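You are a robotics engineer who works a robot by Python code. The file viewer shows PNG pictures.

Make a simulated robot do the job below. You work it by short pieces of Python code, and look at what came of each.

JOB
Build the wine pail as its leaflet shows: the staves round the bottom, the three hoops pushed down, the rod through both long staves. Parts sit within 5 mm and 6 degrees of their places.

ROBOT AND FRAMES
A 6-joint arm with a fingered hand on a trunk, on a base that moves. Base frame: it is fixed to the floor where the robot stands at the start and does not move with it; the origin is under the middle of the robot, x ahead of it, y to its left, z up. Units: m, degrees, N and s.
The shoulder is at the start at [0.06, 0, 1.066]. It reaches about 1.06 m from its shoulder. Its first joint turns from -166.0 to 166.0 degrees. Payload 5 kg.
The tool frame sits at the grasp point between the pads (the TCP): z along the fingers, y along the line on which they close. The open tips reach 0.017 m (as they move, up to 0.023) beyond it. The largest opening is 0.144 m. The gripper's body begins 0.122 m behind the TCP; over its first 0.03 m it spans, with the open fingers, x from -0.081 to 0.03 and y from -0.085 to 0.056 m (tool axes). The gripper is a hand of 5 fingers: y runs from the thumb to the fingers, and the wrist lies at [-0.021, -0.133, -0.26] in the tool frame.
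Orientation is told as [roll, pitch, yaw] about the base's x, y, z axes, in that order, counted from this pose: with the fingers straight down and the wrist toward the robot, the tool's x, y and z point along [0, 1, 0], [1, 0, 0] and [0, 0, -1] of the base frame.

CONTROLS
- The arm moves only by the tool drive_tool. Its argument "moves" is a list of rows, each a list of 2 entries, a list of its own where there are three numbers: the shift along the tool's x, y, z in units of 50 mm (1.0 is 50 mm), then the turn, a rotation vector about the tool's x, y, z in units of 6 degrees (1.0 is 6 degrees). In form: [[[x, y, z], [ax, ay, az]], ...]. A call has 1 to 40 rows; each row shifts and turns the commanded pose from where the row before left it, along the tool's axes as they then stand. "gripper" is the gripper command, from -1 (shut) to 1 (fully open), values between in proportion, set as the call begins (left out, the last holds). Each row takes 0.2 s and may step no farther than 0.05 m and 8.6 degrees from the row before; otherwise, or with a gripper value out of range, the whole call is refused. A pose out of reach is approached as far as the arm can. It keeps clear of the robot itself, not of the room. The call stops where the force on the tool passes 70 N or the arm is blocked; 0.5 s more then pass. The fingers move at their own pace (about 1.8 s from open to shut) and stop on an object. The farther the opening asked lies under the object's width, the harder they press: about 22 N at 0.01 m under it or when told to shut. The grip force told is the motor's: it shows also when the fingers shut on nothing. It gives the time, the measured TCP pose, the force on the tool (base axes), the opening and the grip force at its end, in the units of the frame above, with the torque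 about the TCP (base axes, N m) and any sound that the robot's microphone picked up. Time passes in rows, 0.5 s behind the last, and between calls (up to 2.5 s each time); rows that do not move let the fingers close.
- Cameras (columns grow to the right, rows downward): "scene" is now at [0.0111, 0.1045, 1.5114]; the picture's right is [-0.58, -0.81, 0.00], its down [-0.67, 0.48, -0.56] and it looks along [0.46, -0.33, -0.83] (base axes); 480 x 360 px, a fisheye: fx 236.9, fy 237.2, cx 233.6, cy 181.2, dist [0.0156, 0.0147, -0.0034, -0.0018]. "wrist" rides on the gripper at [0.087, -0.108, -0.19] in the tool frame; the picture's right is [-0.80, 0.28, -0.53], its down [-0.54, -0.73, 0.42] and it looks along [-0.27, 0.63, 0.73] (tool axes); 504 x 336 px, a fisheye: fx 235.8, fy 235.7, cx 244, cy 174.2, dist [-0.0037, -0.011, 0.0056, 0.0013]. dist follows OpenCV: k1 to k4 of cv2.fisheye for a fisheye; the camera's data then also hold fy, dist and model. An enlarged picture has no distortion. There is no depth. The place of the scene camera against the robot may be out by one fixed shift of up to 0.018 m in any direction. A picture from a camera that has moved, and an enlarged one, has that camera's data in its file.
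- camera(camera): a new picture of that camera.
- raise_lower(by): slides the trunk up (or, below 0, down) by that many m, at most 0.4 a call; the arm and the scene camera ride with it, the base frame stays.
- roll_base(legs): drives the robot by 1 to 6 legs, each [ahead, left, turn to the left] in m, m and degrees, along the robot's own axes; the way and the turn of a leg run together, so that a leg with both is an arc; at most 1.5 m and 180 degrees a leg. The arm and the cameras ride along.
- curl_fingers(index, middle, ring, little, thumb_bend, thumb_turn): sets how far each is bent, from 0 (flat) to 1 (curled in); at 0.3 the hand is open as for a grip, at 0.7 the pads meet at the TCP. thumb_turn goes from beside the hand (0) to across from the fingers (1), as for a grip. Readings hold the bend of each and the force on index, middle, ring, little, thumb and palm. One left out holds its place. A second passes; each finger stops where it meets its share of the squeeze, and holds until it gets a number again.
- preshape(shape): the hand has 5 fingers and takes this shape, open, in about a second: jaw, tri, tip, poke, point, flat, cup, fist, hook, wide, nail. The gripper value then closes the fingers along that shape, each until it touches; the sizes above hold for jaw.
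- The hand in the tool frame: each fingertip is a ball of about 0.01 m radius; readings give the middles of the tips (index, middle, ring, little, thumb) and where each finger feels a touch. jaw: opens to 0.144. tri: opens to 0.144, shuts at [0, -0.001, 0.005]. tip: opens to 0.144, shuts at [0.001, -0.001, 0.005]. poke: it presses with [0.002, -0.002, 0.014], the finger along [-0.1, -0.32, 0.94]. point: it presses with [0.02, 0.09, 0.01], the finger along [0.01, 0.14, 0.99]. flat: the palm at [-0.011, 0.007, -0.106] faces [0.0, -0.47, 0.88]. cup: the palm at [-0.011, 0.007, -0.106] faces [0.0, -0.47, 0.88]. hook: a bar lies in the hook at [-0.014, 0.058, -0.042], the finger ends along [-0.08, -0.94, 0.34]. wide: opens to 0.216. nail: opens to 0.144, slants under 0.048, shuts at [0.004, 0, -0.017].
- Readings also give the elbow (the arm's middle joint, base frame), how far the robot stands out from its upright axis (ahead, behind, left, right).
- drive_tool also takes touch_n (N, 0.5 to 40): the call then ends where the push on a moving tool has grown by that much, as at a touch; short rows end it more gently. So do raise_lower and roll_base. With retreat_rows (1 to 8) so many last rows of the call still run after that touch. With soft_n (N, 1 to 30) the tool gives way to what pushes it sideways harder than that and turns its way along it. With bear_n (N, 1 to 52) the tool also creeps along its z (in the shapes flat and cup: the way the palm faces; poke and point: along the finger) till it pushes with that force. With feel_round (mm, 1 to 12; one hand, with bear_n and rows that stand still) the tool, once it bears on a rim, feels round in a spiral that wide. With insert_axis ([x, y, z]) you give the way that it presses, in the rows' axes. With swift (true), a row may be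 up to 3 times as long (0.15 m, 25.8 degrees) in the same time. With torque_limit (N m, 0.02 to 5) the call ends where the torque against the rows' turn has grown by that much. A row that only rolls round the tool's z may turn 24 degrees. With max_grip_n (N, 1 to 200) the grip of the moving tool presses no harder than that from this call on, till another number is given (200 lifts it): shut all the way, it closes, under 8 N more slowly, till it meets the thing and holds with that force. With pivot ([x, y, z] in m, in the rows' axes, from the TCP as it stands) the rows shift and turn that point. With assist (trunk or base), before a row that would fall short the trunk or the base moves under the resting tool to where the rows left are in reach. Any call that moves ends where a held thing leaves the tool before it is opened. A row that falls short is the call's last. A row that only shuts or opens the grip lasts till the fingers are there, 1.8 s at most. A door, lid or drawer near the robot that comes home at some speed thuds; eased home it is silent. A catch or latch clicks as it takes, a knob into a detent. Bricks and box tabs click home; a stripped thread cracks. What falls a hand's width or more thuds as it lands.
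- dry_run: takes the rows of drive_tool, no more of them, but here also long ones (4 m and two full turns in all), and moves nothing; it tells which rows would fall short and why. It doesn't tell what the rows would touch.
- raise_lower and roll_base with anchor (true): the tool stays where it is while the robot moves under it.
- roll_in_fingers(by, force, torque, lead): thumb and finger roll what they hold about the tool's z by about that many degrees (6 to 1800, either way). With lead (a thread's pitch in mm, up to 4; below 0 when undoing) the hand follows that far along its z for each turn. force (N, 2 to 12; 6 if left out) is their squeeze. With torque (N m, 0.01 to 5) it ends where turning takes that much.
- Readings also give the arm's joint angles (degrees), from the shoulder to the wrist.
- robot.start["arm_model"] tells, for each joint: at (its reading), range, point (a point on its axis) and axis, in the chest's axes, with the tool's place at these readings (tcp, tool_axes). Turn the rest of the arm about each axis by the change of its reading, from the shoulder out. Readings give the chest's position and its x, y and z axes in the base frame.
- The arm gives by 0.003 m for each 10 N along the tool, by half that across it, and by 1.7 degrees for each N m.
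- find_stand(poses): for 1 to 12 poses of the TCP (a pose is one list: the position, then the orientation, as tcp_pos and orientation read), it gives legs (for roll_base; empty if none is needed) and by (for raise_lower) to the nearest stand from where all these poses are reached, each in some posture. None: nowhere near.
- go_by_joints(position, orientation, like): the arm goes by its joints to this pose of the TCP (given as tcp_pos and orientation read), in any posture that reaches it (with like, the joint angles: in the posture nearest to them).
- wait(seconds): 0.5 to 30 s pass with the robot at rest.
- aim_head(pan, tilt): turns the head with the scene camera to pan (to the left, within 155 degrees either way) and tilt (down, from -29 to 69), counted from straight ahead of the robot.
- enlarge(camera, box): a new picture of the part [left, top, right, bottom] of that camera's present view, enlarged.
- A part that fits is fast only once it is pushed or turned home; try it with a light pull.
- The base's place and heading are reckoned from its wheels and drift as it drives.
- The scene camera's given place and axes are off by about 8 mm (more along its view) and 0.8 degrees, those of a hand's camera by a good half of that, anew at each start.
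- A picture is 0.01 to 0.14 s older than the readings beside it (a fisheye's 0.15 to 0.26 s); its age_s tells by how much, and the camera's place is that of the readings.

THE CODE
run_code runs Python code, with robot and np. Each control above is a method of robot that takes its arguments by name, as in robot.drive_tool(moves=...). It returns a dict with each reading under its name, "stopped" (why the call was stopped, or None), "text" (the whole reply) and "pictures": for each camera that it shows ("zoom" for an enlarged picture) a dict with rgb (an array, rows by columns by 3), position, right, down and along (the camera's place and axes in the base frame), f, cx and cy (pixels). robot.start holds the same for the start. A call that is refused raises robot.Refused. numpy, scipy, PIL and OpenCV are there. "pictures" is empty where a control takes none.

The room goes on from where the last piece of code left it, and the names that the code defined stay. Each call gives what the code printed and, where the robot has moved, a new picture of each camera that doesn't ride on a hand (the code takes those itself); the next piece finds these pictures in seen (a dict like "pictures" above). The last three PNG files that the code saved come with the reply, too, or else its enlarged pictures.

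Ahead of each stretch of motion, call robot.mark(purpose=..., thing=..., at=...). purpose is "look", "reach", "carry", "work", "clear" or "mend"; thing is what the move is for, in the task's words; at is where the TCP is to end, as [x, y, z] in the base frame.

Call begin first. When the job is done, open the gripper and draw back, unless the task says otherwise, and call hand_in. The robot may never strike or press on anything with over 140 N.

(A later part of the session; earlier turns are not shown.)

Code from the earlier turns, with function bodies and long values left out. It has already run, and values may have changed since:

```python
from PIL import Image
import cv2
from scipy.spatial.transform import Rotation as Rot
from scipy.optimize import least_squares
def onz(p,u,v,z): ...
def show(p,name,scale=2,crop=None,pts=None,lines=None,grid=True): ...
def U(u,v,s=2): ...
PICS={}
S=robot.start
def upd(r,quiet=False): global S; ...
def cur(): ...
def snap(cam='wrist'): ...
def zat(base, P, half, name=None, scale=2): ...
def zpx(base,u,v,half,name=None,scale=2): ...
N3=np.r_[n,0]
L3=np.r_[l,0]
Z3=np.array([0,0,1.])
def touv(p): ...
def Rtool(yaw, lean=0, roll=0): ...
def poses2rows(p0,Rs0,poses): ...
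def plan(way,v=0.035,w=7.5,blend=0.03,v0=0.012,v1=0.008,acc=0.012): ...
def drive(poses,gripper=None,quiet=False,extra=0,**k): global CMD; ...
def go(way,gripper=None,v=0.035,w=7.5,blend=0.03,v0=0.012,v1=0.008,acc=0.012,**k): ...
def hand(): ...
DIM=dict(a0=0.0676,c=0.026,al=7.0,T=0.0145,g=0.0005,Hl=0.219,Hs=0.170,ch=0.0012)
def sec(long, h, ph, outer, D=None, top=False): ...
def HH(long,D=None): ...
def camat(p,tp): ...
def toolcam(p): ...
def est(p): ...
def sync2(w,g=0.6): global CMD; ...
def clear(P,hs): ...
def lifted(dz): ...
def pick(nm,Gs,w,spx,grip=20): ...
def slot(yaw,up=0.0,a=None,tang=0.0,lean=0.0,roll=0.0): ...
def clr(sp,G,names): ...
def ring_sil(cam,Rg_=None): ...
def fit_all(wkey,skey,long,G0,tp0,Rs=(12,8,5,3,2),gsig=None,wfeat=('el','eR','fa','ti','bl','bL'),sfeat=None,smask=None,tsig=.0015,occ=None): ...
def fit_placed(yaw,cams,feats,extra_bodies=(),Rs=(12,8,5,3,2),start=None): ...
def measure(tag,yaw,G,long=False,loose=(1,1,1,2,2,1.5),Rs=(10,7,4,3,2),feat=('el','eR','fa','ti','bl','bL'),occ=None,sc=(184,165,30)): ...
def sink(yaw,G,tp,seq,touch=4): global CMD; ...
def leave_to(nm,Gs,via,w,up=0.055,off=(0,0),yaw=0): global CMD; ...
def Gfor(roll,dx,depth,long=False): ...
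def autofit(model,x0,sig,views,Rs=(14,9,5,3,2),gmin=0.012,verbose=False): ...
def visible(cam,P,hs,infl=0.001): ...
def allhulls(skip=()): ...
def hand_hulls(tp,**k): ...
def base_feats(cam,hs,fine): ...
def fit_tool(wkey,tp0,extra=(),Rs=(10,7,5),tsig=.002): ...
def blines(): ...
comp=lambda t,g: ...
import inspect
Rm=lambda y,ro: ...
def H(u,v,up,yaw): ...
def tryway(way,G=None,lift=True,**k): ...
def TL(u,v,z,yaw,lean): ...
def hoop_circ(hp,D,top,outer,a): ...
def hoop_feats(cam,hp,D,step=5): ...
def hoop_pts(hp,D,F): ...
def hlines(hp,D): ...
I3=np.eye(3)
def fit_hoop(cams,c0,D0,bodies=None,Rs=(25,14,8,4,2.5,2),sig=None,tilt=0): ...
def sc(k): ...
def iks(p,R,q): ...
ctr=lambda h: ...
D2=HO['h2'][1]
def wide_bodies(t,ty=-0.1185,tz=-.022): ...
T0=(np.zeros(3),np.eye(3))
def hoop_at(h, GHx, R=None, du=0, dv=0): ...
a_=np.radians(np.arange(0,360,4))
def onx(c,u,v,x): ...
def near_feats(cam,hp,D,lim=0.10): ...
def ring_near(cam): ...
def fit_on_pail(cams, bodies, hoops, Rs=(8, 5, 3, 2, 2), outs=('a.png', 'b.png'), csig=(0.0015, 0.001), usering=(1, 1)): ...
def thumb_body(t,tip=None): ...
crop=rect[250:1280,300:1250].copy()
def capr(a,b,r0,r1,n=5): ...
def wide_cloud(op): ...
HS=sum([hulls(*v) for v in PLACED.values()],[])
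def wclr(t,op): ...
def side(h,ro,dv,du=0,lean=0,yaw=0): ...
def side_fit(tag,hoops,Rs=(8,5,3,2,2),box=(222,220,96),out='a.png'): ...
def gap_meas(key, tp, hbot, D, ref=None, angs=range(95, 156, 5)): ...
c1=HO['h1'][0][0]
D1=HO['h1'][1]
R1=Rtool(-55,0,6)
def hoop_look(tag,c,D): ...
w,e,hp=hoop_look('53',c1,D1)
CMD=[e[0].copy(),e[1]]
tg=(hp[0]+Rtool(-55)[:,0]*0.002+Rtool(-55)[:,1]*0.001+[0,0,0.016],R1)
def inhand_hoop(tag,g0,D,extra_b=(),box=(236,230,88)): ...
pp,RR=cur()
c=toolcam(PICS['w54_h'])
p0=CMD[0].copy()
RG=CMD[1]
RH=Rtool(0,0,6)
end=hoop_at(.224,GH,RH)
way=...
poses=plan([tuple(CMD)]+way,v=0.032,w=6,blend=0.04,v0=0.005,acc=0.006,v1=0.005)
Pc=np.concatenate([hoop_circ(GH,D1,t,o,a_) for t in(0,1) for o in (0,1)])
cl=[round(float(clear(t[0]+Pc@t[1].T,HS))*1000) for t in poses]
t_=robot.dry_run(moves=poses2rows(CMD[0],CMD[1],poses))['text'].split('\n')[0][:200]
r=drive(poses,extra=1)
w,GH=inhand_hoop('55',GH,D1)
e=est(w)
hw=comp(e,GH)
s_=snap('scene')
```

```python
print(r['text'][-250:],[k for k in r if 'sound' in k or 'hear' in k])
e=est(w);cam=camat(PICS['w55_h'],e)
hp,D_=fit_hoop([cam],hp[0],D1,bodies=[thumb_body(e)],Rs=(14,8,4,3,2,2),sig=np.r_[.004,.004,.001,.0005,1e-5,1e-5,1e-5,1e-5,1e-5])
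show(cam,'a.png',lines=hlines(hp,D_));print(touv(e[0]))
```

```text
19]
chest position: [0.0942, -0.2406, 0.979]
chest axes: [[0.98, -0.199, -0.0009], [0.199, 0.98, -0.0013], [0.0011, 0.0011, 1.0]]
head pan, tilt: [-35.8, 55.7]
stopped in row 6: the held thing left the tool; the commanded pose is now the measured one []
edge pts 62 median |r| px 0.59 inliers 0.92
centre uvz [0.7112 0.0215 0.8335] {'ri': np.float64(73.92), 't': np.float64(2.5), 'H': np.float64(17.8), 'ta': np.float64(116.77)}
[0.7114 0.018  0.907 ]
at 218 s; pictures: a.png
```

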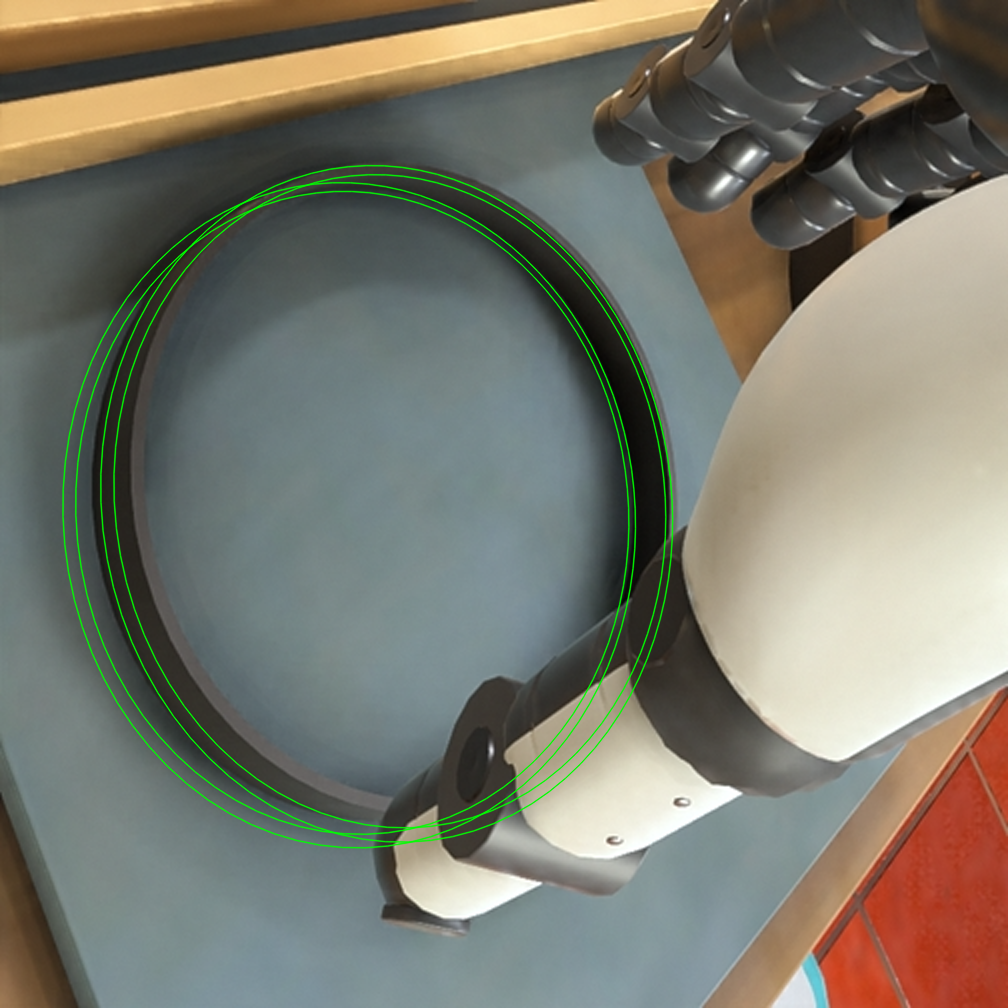

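```python
w=snap();PICS['w56']=w;PICS['w56_h']=zpx(w,210,235,72);e=est(w)
cam=camat(PICS['w55_h'],e)
P=np.array([onz(cam,*U(*p_),0.8318+0.0178) for p_ in [(370,161),(131,470),(678,480),(250,758),(560,238)]])
s=least_squares(lambda x_:np.hypot(*(P[:,:2]-x_[:2]).T)-x_[2],np.r_[P[:,:2].mean(0),.07]).x;print(touv(np.r_[s[:2],0]),s[2])
cam=camat(PICS['w56_h'],e)
hp,D_=fit_hoop([cam],np.r_[s[:2],0.8318],D1,bodies=[thumb_body(e)],Rs=(4,3,3,2,2,2),sig=np.r_[.004,.004,.001,.0003,1e-5,1e-5,1e-5,1e-5,1e-5])
show(cam,'a.png',lines=hlines(hp,D_));print(touv(e[0]))
```

```text
[0.7112 0.0159 0.    ] 0.07599305583319835
edge pts 100 median |r| px 0.26 inliers 0.99
centre uvz [0.712  0.016  0.8326] {'ri': np.float64(72.6), 't': np.float64(2.5), 'H': np.float64(17.8), 'ta': np.float64(116.77)}
[0.7114 0.018  0.907 ]
at 218 s; pictures: a.png
```

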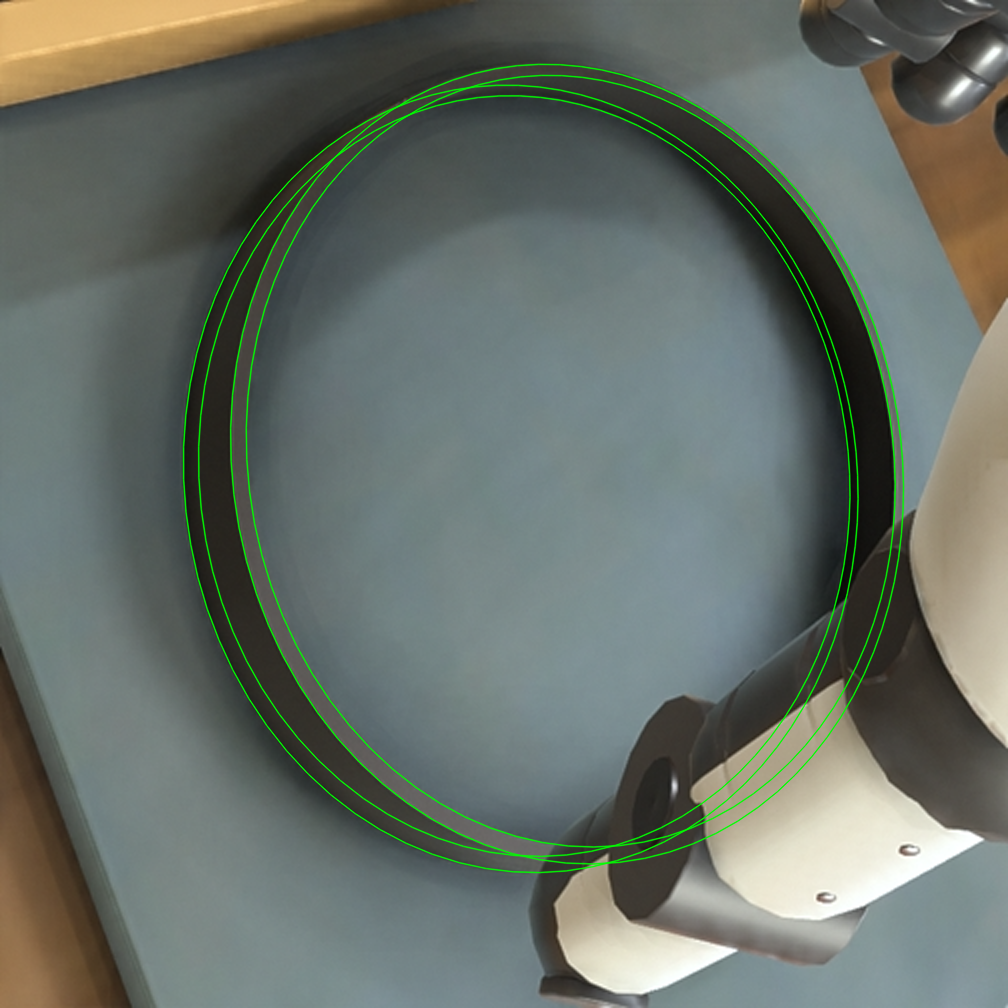

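```python
CMD=[e[0].copy(),e[1]]
tg=(hp[0]+Rtool(-55)[:,0]*0.002+[0,0,0.0115],Rtool(-54,0,6))
robot.mark(purpose='mend',thing='middle hoop',at=list(map(float,tg[0])))
r=go([tg],gripper=0.56,v=0.016,v0=0.006,v1=0.004,acc=0.005,quiet=True)
r=drive([],gripper=0.22,extra=3,max_grip_n=18);hand();print(S.get('touch'))
pp,RR=cur()
w,GH=inhand_hoop('57',(RR.T@(hp[0]-pp),RR.T),D1)
```

```text
{'stopped': None, 'clock': 221.2, 'tcp_pos': [0.7043, -0.1229, 0.8468], 'orientation': [-5.7, 0.0, -65.2], 'contact_force': [0.6, -2.9, 7.4], 'wrist_torque': [-0.03, -0.02, -0.04], 'gripper_width': 0.1454, 'finger_force': 17.8, 'joint angles': [-38.4, 25.2, 0.0, 95.3, -63.7, 85.0, 82.5], 'chest position': [0.0939, -0.2409, 0.979]}
   mean force : [0.64, -0.34, 4.55]
   touch : [[0.0093, 0.0739, -0.0033], [-0.0133, 0.0783, 0.0093], [-0.0366, 0.0674, 0.0012], None, [-0.0006, -0.0758, -0.0029]]
   joints allow a turn about the tool's z of : [90.0, -70.0]
rows 3 uvz [0.7148 0.0162 0.8468] err mm [ 0.9008 -1.1394  2.729 ] deg [ 0.1258 -0.2723  0.    ]
{'shape': 'wide', 'bend': [0.29, 0.3, 0.34, 0.36, 0.31, 0.97], 'finger forces': [15.5, 7.1, 1.8, 0.1, 20.5, 0.1], 'fingertips': [[0.0091, 0.0827, 0.0046], [-0.0159, 0.0827, 0.0046], [-0.0394, 0.0751, 0.0004], [-0.0611, 0.0722, -0.0215], [0.0001, -0.0852, 0.002]], 'gripper_width': 0.1454, 'finger_force': 17.8}
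[[0.0093, 0.0739, -0.0033], [-0.0133, 0.0783, 0.0093], [-0.0366, 0.0674, 0.0012], None, [-0.0006, -0.0758, -0.0029]]
edge pts 76 median |r| px 0.21 inliers 0.93
centre uvz [-0.0009 -0.0001  0.0161] {'ri': np.float64(72.62), 't': np.float64(2.5), 'H': np.float64(17.8), 'ta': np.float64(116.77)}
in hand [-0.0009 -0.0014  0.0144] [-0.0009  0.0001  0.0161] [ 0.3012  0.2979 -0.    ]
at 221 s; pictures: scene, a.png
```

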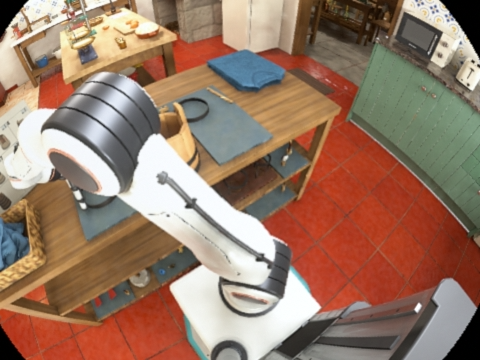

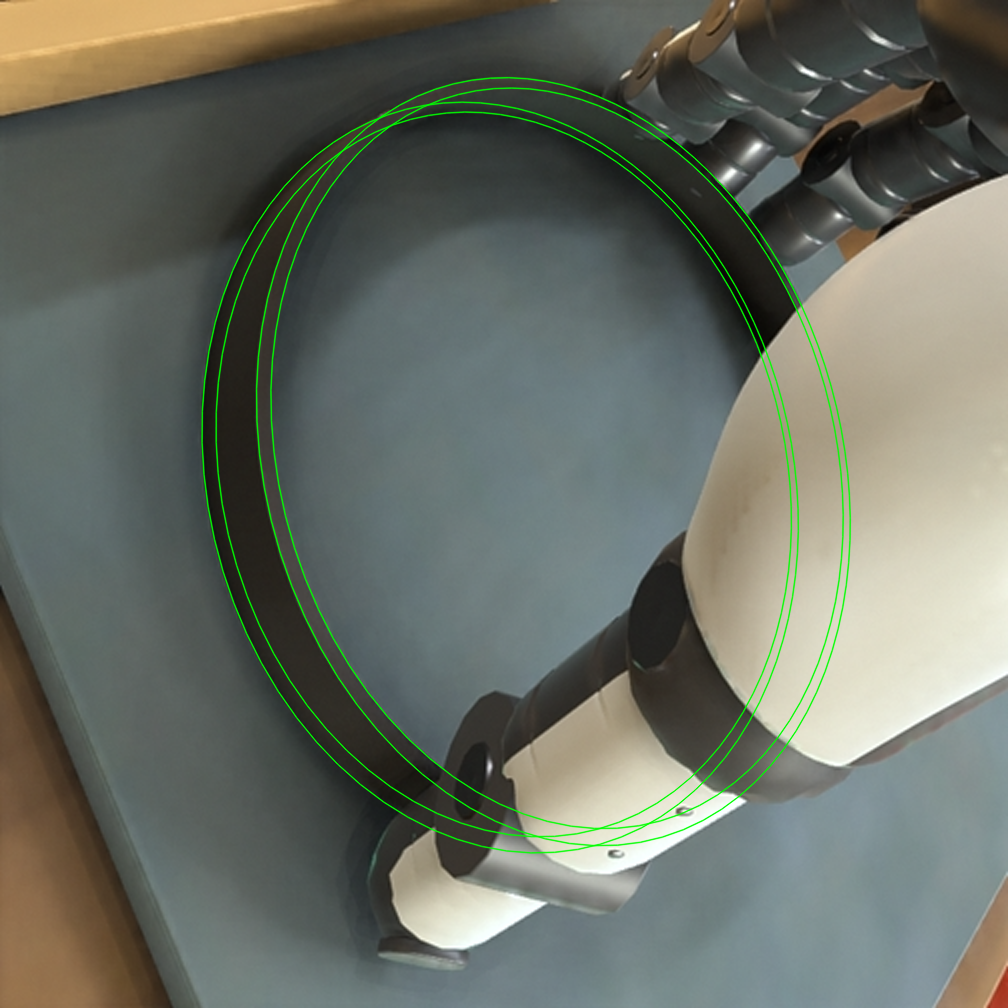

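```python
sync2(w)
robot.mark(purpose='carry',thing='middle hoop',at=list(map(float,hoop_at(.125,GH)[0])))
r=drive([lifted(.004),lifted(.008),lifted(.010)]);print(S['finger forces'],S['fingertips'])
w,GHa=inhand_hoop('58',GH,D1)
r=upd(robot.wait(seconds=1.0));print(S['finger forces'],S['fingertips'])
w,GHb=inhand_hoop('59',GHa,D1)
```

```text
{'stopped': None, 'clock': 222.1, 'tcp_pos': [0.7036, -0.1225, 0.8528], 'orientation': [-5.8, 0.2, -65.3], 'contact_force': [0.2, -0.6, -1.1], 'wrist_torque': [0.02, 0.01, 0.0], 'gripper_width': 0.1458, 'finger_force': 17.9, 'joint angles': [-38.3, 24.7, 0.0, 94.9, -63.6, 85.8, 81.4], 'chest position': [0.0942, -0.2406, 0.979]}
   touch : [[0.0093, 0.0739, -0.0043], [-0.0133, 0.0742, 0.0062], [-0.0356, 0.0673, 0.0012], None, [0.0002, -0.0768, -0.0018]]
   joints allow a turn about the tool's z of : [80.0, -70.0]
rows 3 uvz [0.714  0.0165 0.8528] err mm [-0.3958 -0.1714 -2.5046] deg [ 0.1355  0.1581 -0.0366]
[14.8, 4.9, 1.5, 0.0, 20.6, 0.0] [[0.0091, 0.0827, 0.0046], [-0.0159, 0.0827, 0.0046], [-0.0382, 0.0735, 0.0006], [-0.0611, 0.0722, -0.0215], [0.0001, -0.0852, 0.002]]
edge pts 78 median |r| px 0.24 inliers 0.96
centre uvz [-0.0006 -0.0003  0.0164] {'ri': np.float64(72.62), 't': np.float64(2.5), 'H': np.float64(17.8), 'ta': np.float64(116.77)}
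in hand [-0.0009  0.0001  0.0161] [-0.0007 -0.0002  0.0164] [-0.2634 -0.0075  0.    ]
{'stopped': None, 'clock': 223.1, 'tcp_pos': [0.7036, -0.1227, 0.8524], 'orientation': [-5.9, 0.2, -65.3], 'contact_force': [-0.4, 0.5, -0.5], 'wrist_torque': [0.03, -0.01, 0.01], 'gripper_width': 0.1458, 'finger_force': 17.7, 'joint angles': [-38.3, 24.8, 0.0, 94.9, -63.6, 85.8, 81.4], 'chest position': [0.0943, -0.2407, 0.979]}
   mean force : [-0.13, 0.03, -1.08]
   touch : [[0.0093, 0.0731, -0.004], [-0.0141, 0.0741, 0.0062], [-0.0364, 0.0662, 0.0008], None, [0.0, -0.0763, -0.0022]]
[14.8, 5.0, 1.5, 0.1, 20.6, 0.0] [[0.0091, 0.0827, 0.0046], [-0.0159, 0.0827, 0.0046], [-0.0382, 0.0735, 0.0006], [-0.0611, 0.0722, -0.0215], [0.0001, -0.0852, 0.002]]
edge pts 77 median |r| px 0.08 inliers 0.97
centre uvz [-0.0006 -0.0003  0.0164] {'ri': np.float64(72.62), 't': np.float64(2.5), 'H': np.float64(17.8), 'ta': np.float64(116.77)}
in hand [-0.0007 -0.0002  0.0164] [-0.0007 -0.0002  0.0164] [-0.0343  0.066   0.    ]
at 223 s; pictures: scene, a.png
```

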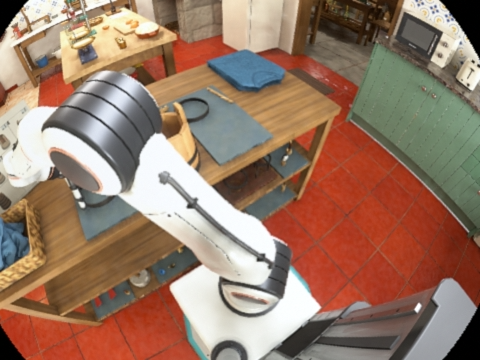

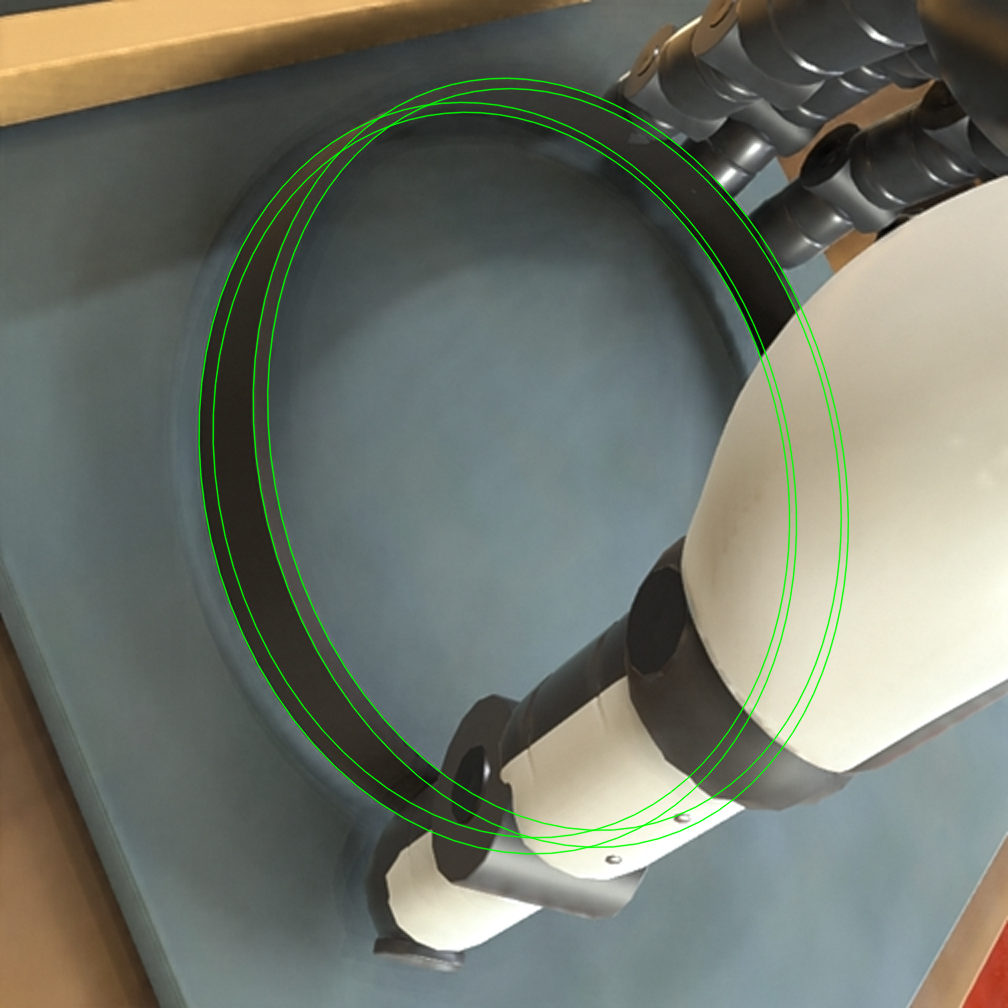

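```python
GH=GHb;p0=CMD[0].copy();RG=CMD[1]
end=hoop_at(.224,GH,RH)
way=[(p0+[0,0,.02],RG),(p0-L3*.03+[0,0,.14],Rtool(-45,0,6)),(p0-L3*.08-N3*.02+[0,0,.232],Rtool(-30,0,6)),(end[0]+L3*.01+[0,0,.018],Rtool(-1,0,6)),end]
poses=plan([tuple(CMD)]+way,v=0.028,w=5,blend=0.04,v0=0.004,acc=0.004,v1=0.004)
Pc=np.concatenate([hoop_circ(GH,D1,t,o,a_) for t in(0,1) for o in (0,1)])
cl=[round(float(clear(t[0]+Pc@t[1].T,HS))*1000) for t in poses];print(len(poses),cl)
t_=robot.dry_run(moves=poses2rows(CMD[0],CMD[1],poses))['text'].split('\n')[0][:200];print(t_);assert t_.startswith('every') and min(cl)>9
r=drive(poses,extra=1);hand()
w,GH=inhand_hoop('60',GH,D1)
e=est(w);hw=comp(e,GH);print('hoop',touv(hw[0]-ctr(0)),'tilt',np.degrees(touv(hw[1][:,2])))
s_=snap('scene');PICS['s60']=s_;PICS['s60_p']=zat(s_,ctr(.14),60);show(sc('s60_p'),'b.png',lines=hlines(hw,D1)+hlines((ctr(.0495),I3),D2))
```

```text
22 [90, 90, 90, 87, 85, 82, 81, 78, 72, 63, 56, 48, 29, 30, 29, 29, 30, 27, 24, 20, 16, 14]
every row is in reach
{'stopped': None, 'clock': 228.5, 'tcp_pos': [0.5915, -0.3651, 1.0658], 'orientation': [-6.1, 0.5, -11.4], 'contact_force': [1.2, 0.0, -1.6], 'wrist_torque': [0.0, -0.01, 0.01], 'gripper_width': 0.1433, 'finger_force': 17.9, 'joint angles': [2.9, -21.2, 0.0, 116.0, -19.1, 56.4, -18.3], 'chest position': [0.0934, -0.2429, 0.9795]}
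   touch : [[0.0081, 0.0717, -0.0034], [-0.0154, 0.0731, 0.0054], [-0.0366, 0.0658, 0.0009], None, [-0.0008, -0.0762, -0.0017]]
   joints allow a turn about the tool's z of : [130.0, -110.0]
rows 23 uvz [ 0.6511 -0.2433  1.0658] err mm [-0.9834  0.9952 -0.8006] deg [-0.0001  0.5099 -0.1996]
{'shape': 'wide', 'bend': [0.3, 0.3, 0.35, 0.36, 0.31, 0.97], 'finger forces': [14.7, 4.3, 2.8, 0.0, 20.4, 0.0], 'fingertips': [[0.0083, 0.0833, 0.004], [-0.0159, 0.0827, 0.0046], [-0.0382, 0.0735, 0.0006], [-0.0611, 0.0722, -0.0215], [-0.0005, -0.0859, 0.0021]], 'gripper_width': 0.1433, 'finger_force': 17.9}
edge pts 78 median |r| px 0.08 inliers 0.97
centre uvz [-0.001  -0.001   0.0166] {'ri': np.float64(72.62), 't': np.float64(2.5), 'H': np.float64(17.8), 'ta': np.float64(116.77)}
in hand [-0.0007 -0.0002  0.0164] [-0.0011 -0.0007  0.0166] [ 0.3498 -0.9513 -0.    ]
hoop [-0.0018  0.0001  0.2229] tilt [ 0.7893  0.9871 57.2818]
at 229 s; pictures: scene, a.png, b.png
```

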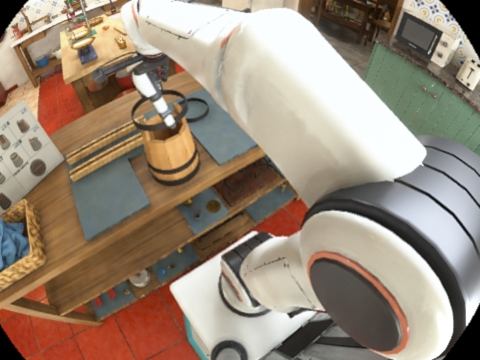

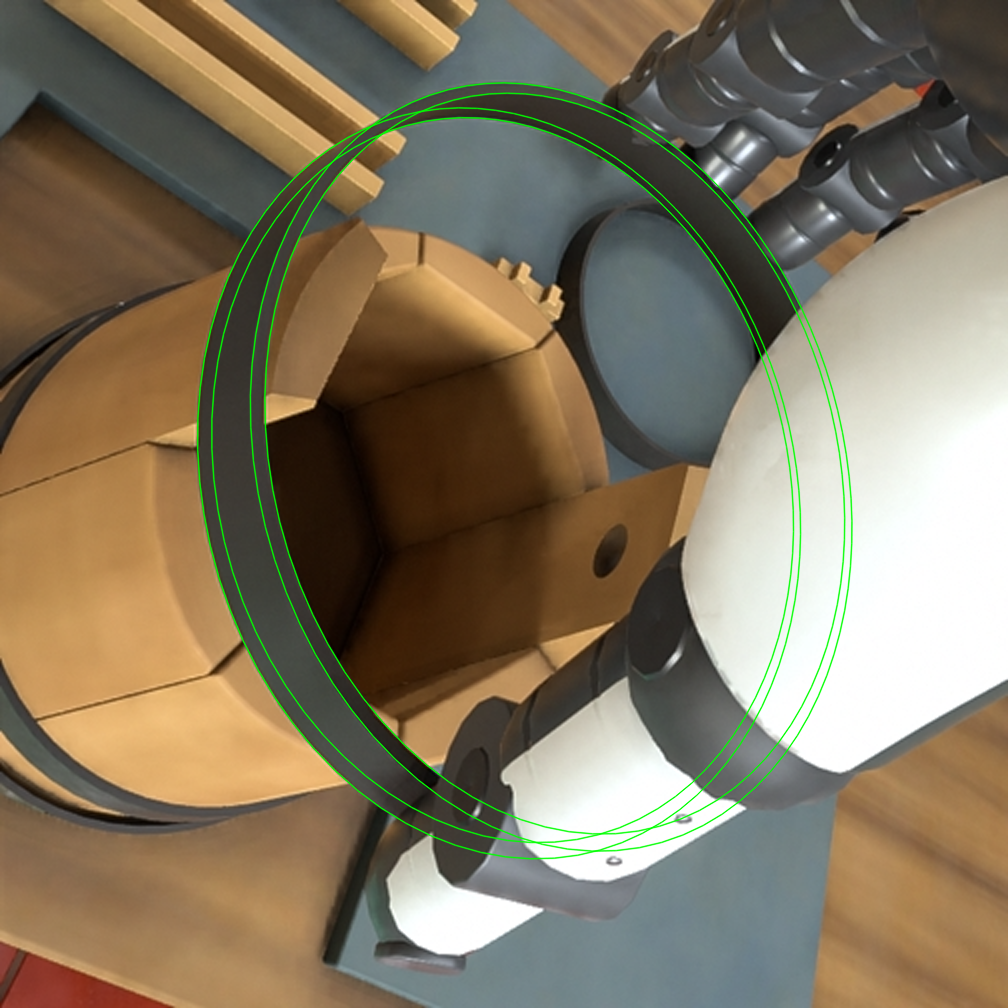

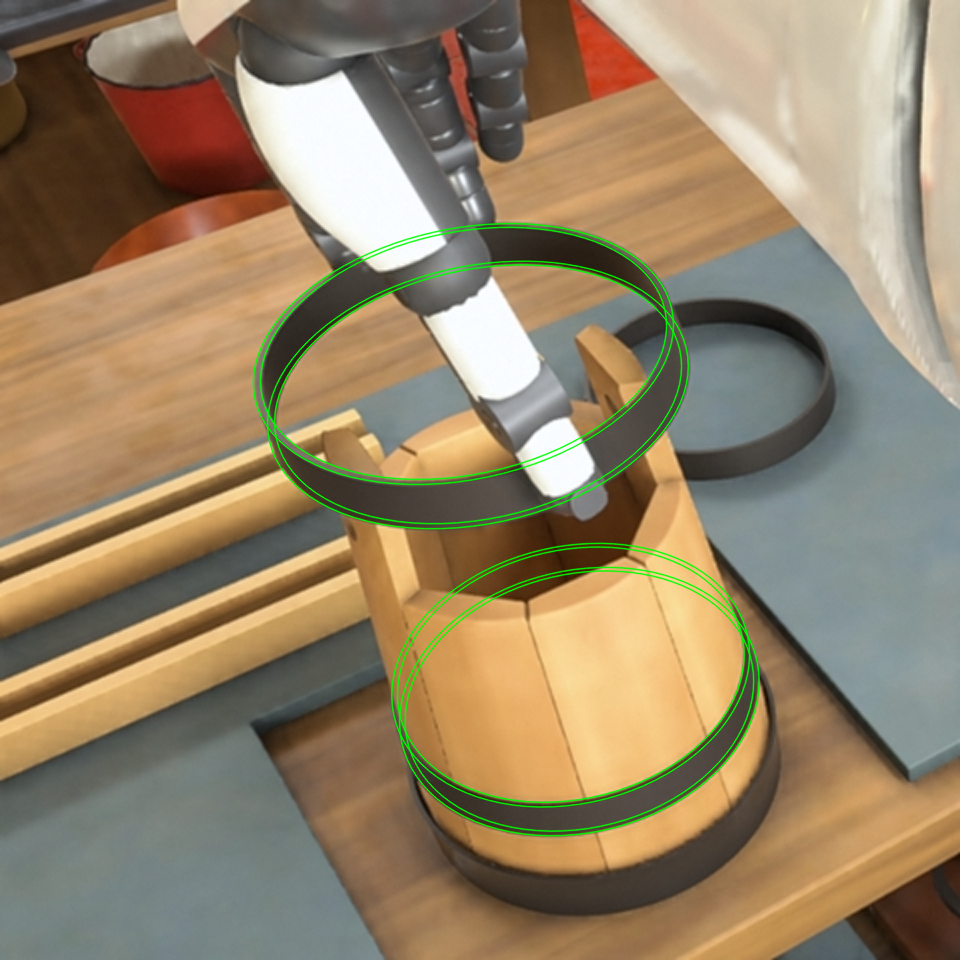

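```python
CMD=[e[0].copy(),e[1]]
Rl=Rot.from_rotvec(0.6*np.cross(hw[1][:,2],Z3)).as_matrix()@e[1]
way=[hoop_at(.205,GH,Rl),hoop_at(.139,GH,Rl,du=-0.001,dv=-0.0005)]
r=go(way,v=0.02,blend=0.01,v0=0.008,acc=0.005,v1=0.003);hand()
s_=snap('scene');PICS['s61']=s_;PICS['s61_p']=zat(s_,ctr(.12),52,'c.png')
assert r['stopped'] is None and abs(S['contact_force'][2])<6
robot.mark(purpose='work',thing='middle hoop',at=list(map(float,CMD[0])))
r=drive([],gripper=0.62,extra=2);hand();print([k for k in r if 'sound' in k])
w=snap();PICS['w62']=w;s_=snap('scene');PICS['s62']=s_;PICS['s62_p']=zat(s_,ctr(.10),48);PICS['w62_h']=zpx(w,200,240,80);e=est(w)
cs,hs,xx=fit_on_pail([camat(PICS['w62_h'],e),sc('s62_p')],[thumb_body(e)]*2,[(.0497,D2),(.0925,D1)],Rs=(8,5,3,2,2))
```

```text
{'stopped': None, 'clock': 230.4, 'tcp_pos': [0.5919, -0.3668, 0.9812], 'orientation': [-5.6, -0.6, -11.4], 'contact_force': [0.1, -1.0, -1.0], 'wrist_torque': [-0.01, 0.04, 0.03], 'gripper_width': 0.1466, 'finger_force': 17.8, 'joint angles': [3.4, -20.2, 0.0, 127.3, -14.5, 40.9, -13.5], 'chest position': [0.0934, -0.2429, 0.9795]}
   touch : [[0.0084, 0.0729, -0.004], [-0.0141, 0.0742, 0.005], [-0.0358, 0.0673, 0.0012], None, [-0.0014, -0.0769, -0.0018]]
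   joints allow a turn about the tool's z of : [220.0, -110.0]
rows 8 uvz [ 0.6519 -0.2448  0.9812] err mm [-0.1451 -0.6499 -0.5944] deg [-0.2079 -0.5319  0.0188]
{'shape': 'wide', 'bend': [0.3, 0.3, 0.35, 0.36, 0.31, 0.97], 'finger forces': [13.7, 3.9, 3.0, 0.1, 19.4, 0.0], 'fingertips': [[0.0078, 0.0826, 0.0041], [-0.0161, 0.0817, 0.0036], [-0.0382, 0.0735, 0.0006], [-0.0611, 0.0722, -0.0215], [0.0002, -0.0849, 0.0023]], 'gripper_width': 0.1466, 'finger_force': 17.8}
{'stopped': None, 'clock': 232.2, 'tcp_pos': [0.5915, -0.3672, 0.9809], 'orientation': [-5.6, -0.6, -11.4], 'contact_force': [0.3, 0.2, -0.5], 'wrist_torque': [-0.01, 0.0, -0.01], 'gripper_width': 0.1742, 'finger_force': 0.1, 'joint angles': [3.5, -20.3, 0.0, 127.4, -14.4, 40.8, -13.6], 'chest position': [0.0934, -0.2429, 0.9795]}
   mean force : [0.42, -0.01, 0.04]
   joints allow a turn about the tool's z of : [220.0, -110.0]
rows 2 uvz [ 0.6516 -0.2453  0.9809] err mm [-0.5451 -1.0499 -0.8944] deg [-0.2079 -0.5319  0.0188]
{'shape': 'wide', 'bend': [0.24, 0.24, 0.23, 0.16, 0.0, 1.0], 'finger forces': [0.1, 0.1, 0.0, 0.1, 0.1, 0.0], 'fingertips': [[0.0093, 0.0978, -0.0048], [-0.0164, 0.0968, -0.0038], [-0.0388, 0.0979, -0.0095], [-0.0633, 0.0951, -0.0366], [-0.0002, -0.0977, -0.0068]], 'gripper_width': 0.1742, 'finger_force': 0.1}
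[]
edge pts 441 median |r| px 0.23 inliers 0.97
cam shifts [array([ 0.6,  0.2, -0.7]), array([ 0.4, -0.2,  0.2])]
hoop: off [-0.2  0.2] top at h 68.3 far side up 0.3 deg, left side up -0.1 deg
hoop: off [-0.2  0. ] top at h 110.6 far side up 0.4 deg, left side up -0.1 deg
at 232 s; pictures: scene, c.png, a.png, b.png
```

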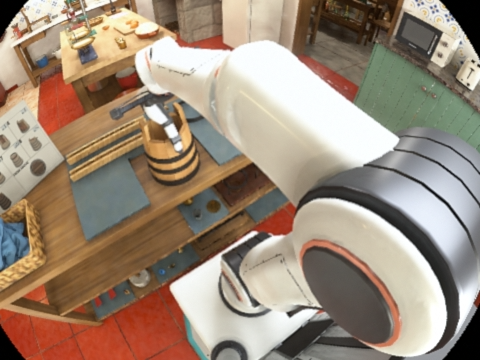

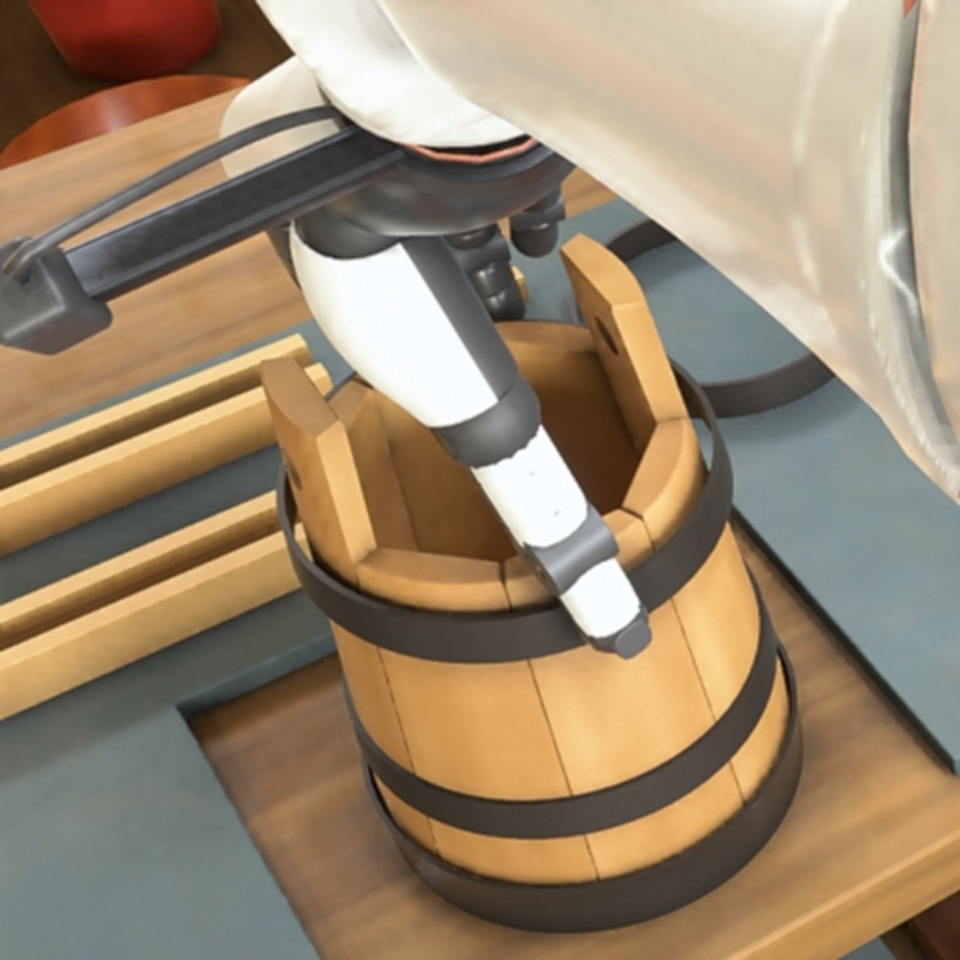

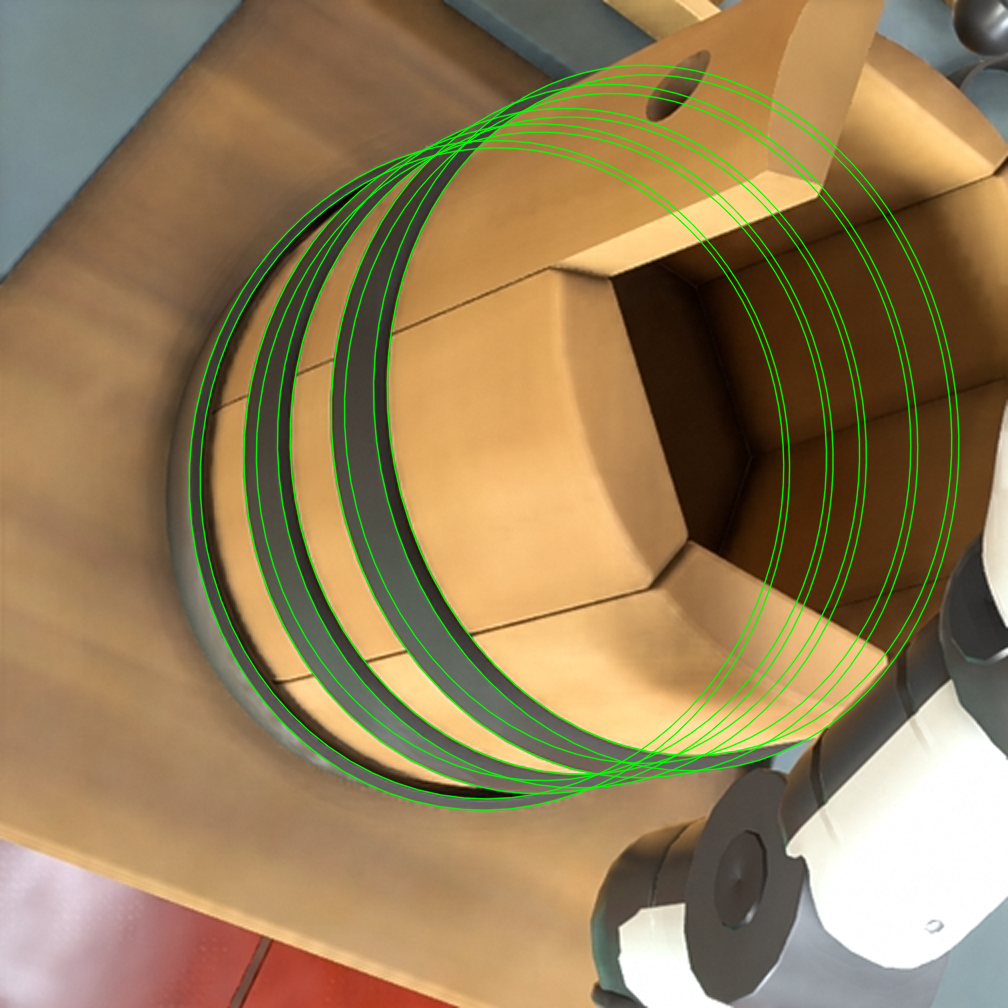

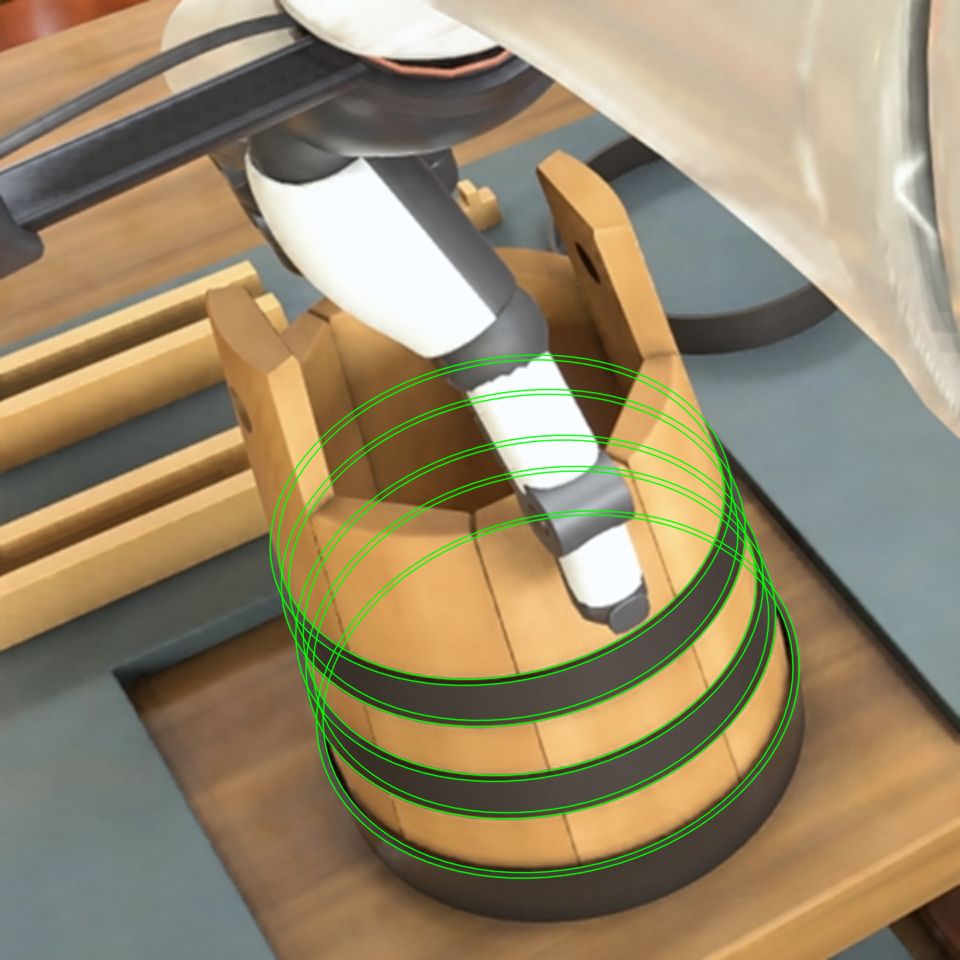

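```python
CMD=[e[0]+xx[:3],e[1]]
WP=[(.160,14,.004),(.165,30,.011),(.160,45,.019),(.146,57,.024),(.125,63,.023),(.1065,64,.019)]
way=[side(h,ro,dv,-.002*(h>.11),-2.5*ro/66) for h,ro,dv in WP]
poses=plan([tuple(CMD)]+way,v=0.018,w=5,blend=0.01,v0=0.008,acc=0.005,v1=0.003)
print([min((v,k) for k,v in wclr(t,.174).items() if k!='zmin') for t in poses])
t_=robot.dry_run(moves=poses2rows(CMD[0],CMD[1],poses))['text'].split('\n')[0][:200];print(t_);assert t_.startswith('every')
assert min(min(v for k,v in wclr(t,.174).items() if k!='zmin') for t in poses)>=7
robot.mark(purpose='reach',thing='middle hoop',at=list(map(float,way[-1][0])))
r=drive(poses)
w,tp,hs=side_fit('63',[(.0497,D2),(.092,D1)],Rs=(6,4,3,2,2),box=(205,215,104))
print(touv(tp[0]-ctr(0)),touv(CMD[0]-ctr(0)))
```

```text
[(17, 'mid'), (16, 'idx'), (15, 'idx'), (16, 'idx'), (15, 'idx'), (13, 'th'), (13, 'th'), (12, 'th'), (14, 'th'), (16, 'mid'), (15, 'ring'), (16, 'mid'), (13, 'ring'), (12, 'ring'), (12, 'ring'), (11, 'ring')]
every row is in reach
{'stopped': None, 'clock': 235.7, 'tcp_pos': [0.5959, -0.3495, 0.9337], 'orientation': [-63.9, -2.0, -11.0], 'contact_force': [0.1, 0.0, -0.3], 'wrist_torque': [0.0, 0.03, 0.03], 'gripper_width': 0.1742, 'finger_force': 0.1, 'joint angles': [-34.7, 4.5, 0.0, 131.2, -105.4, 85.5, 36.5], 'chest position': [0.0938, -0.2425, 0.9795]}
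   joints allow a turn about the tool's z of : [90.0, -150.0]
rows 16 uvz [ 0.6524 -0.2271  0.9337] err mm [0.3471 0.2491 0.8569] deg [0.1797 0.3971 0.2039]
edge pts 221 median |r| px 0.24 inliers 0.98
cam shifts [array([ 2. ,  0.2, -0.6])]
hoop: off [ 0.1 -0.2] top at h 67.0 far side up -0.1 deg, left side up -0.2 deg
hoop: off [-0.   0.1] top at h 109.1 far side up -0.0 deg, left side up -0.0 deg
[0.0018 0.0195 0.106 ] [-0.      0.019   0.1065]
at 236 s; pictures: scene, a.png
```

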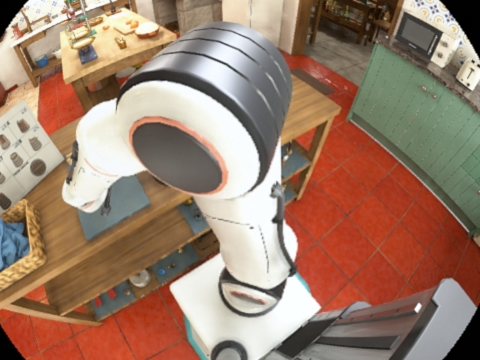

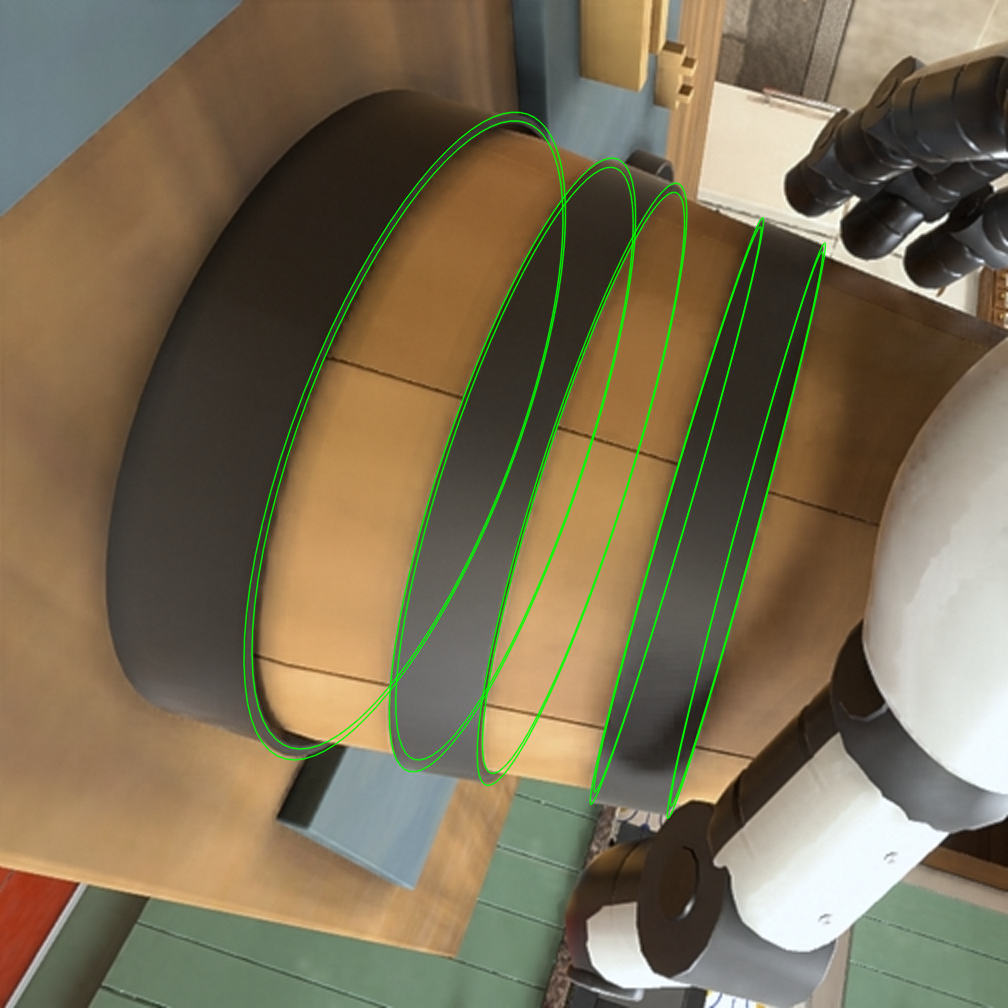

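```python
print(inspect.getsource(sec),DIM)
# rectify at the drawing's own aspect, larger
big=cv2.resize(crop,None,fx=1,fy=1)
def lp(P,k):
    # k: sx, sy, x0, y0, elev, azim, shear
    el,az=np.radians(k[4]),np.radians(k[5])
    X=P[:,0]*np.cos(az)-P[:,1]*np.sin(az);Y=P[:,0]*np.sin(az)+P[:,1]*np.cos(az)
    up=P[:,2]*np.cos(el)+Y*np.sin(el)
    return np.c_[k[2]+k[0]*X+k[6]*up,k[3]-k[1]*up]
def stave_pts(i,long,h,x_,o,top):
    a=np.radians(45*i);loc=sec(long,h,x_,o,DIM,top)  # tool-like: x tang, y inward, z down
    rad=DIM['a0']-loc[1];return np.array([rad*np.cos(a)+loc[0]*np.sin(a),rad*np.sin(a)-loc[0]*np.cos(a),-loc[2]])*1000
k0=np.array([3.55,3.5,432,800,31.5,-32,0])
def drawl(k,hh,name):
    im=crop.copy();Ls=[]
    for i in range(8):
        lg=i in(0,4);H_=HH(lg)
        Ls.append(np.array([stave_pts(i,lg,H_,1,0,True),stave_pts(i,lg,H_,-1,0,True)]+[stave_pts(i,lg,H_,x_,1,True) for x_ in np.linspace(-1,1,7)]+[stave_pts(i,lg,H_,1,0,True)]))
    a=np.radians(np.linspace(180,360,60)-k[5])
    C=lambda r_,h_:np.c_[r_*np.cos(a),r_*np.sin(a),0*a+h_]
    Ls+=[C(84.8,22.3),C(85.7,-7.2)]
    for ri,h_ in zip((77.6,72.6,67.6),hh):Ls+=[C(ri,h_),C(ri+4.58,h_-17.8)]
    for L in Ls:cv2.polylines(im,[np.round(lp(L,k)*16).astype(np.int32)],False,(0,255,0),1,cv2.LINE_AA,4)
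    Image.fromarray(im).save(name)
k0=np.array([3.55,3.5,432,820,31.5,-32,0]);drawl(k0,(71,114,157),'a.png')
```

```text
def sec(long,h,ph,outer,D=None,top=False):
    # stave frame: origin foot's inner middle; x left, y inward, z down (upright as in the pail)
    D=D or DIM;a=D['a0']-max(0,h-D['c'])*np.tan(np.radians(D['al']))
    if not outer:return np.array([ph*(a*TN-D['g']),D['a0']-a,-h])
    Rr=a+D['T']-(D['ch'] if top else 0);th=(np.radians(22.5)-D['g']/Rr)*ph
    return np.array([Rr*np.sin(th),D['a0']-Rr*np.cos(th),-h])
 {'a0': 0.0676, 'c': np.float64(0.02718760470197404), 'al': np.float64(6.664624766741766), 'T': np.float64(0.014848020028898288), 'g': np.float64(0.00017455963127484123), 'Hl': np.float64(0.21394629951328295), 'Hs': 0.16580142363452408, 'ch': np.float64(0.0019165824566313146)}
at 236 s; pictures: a.png
```

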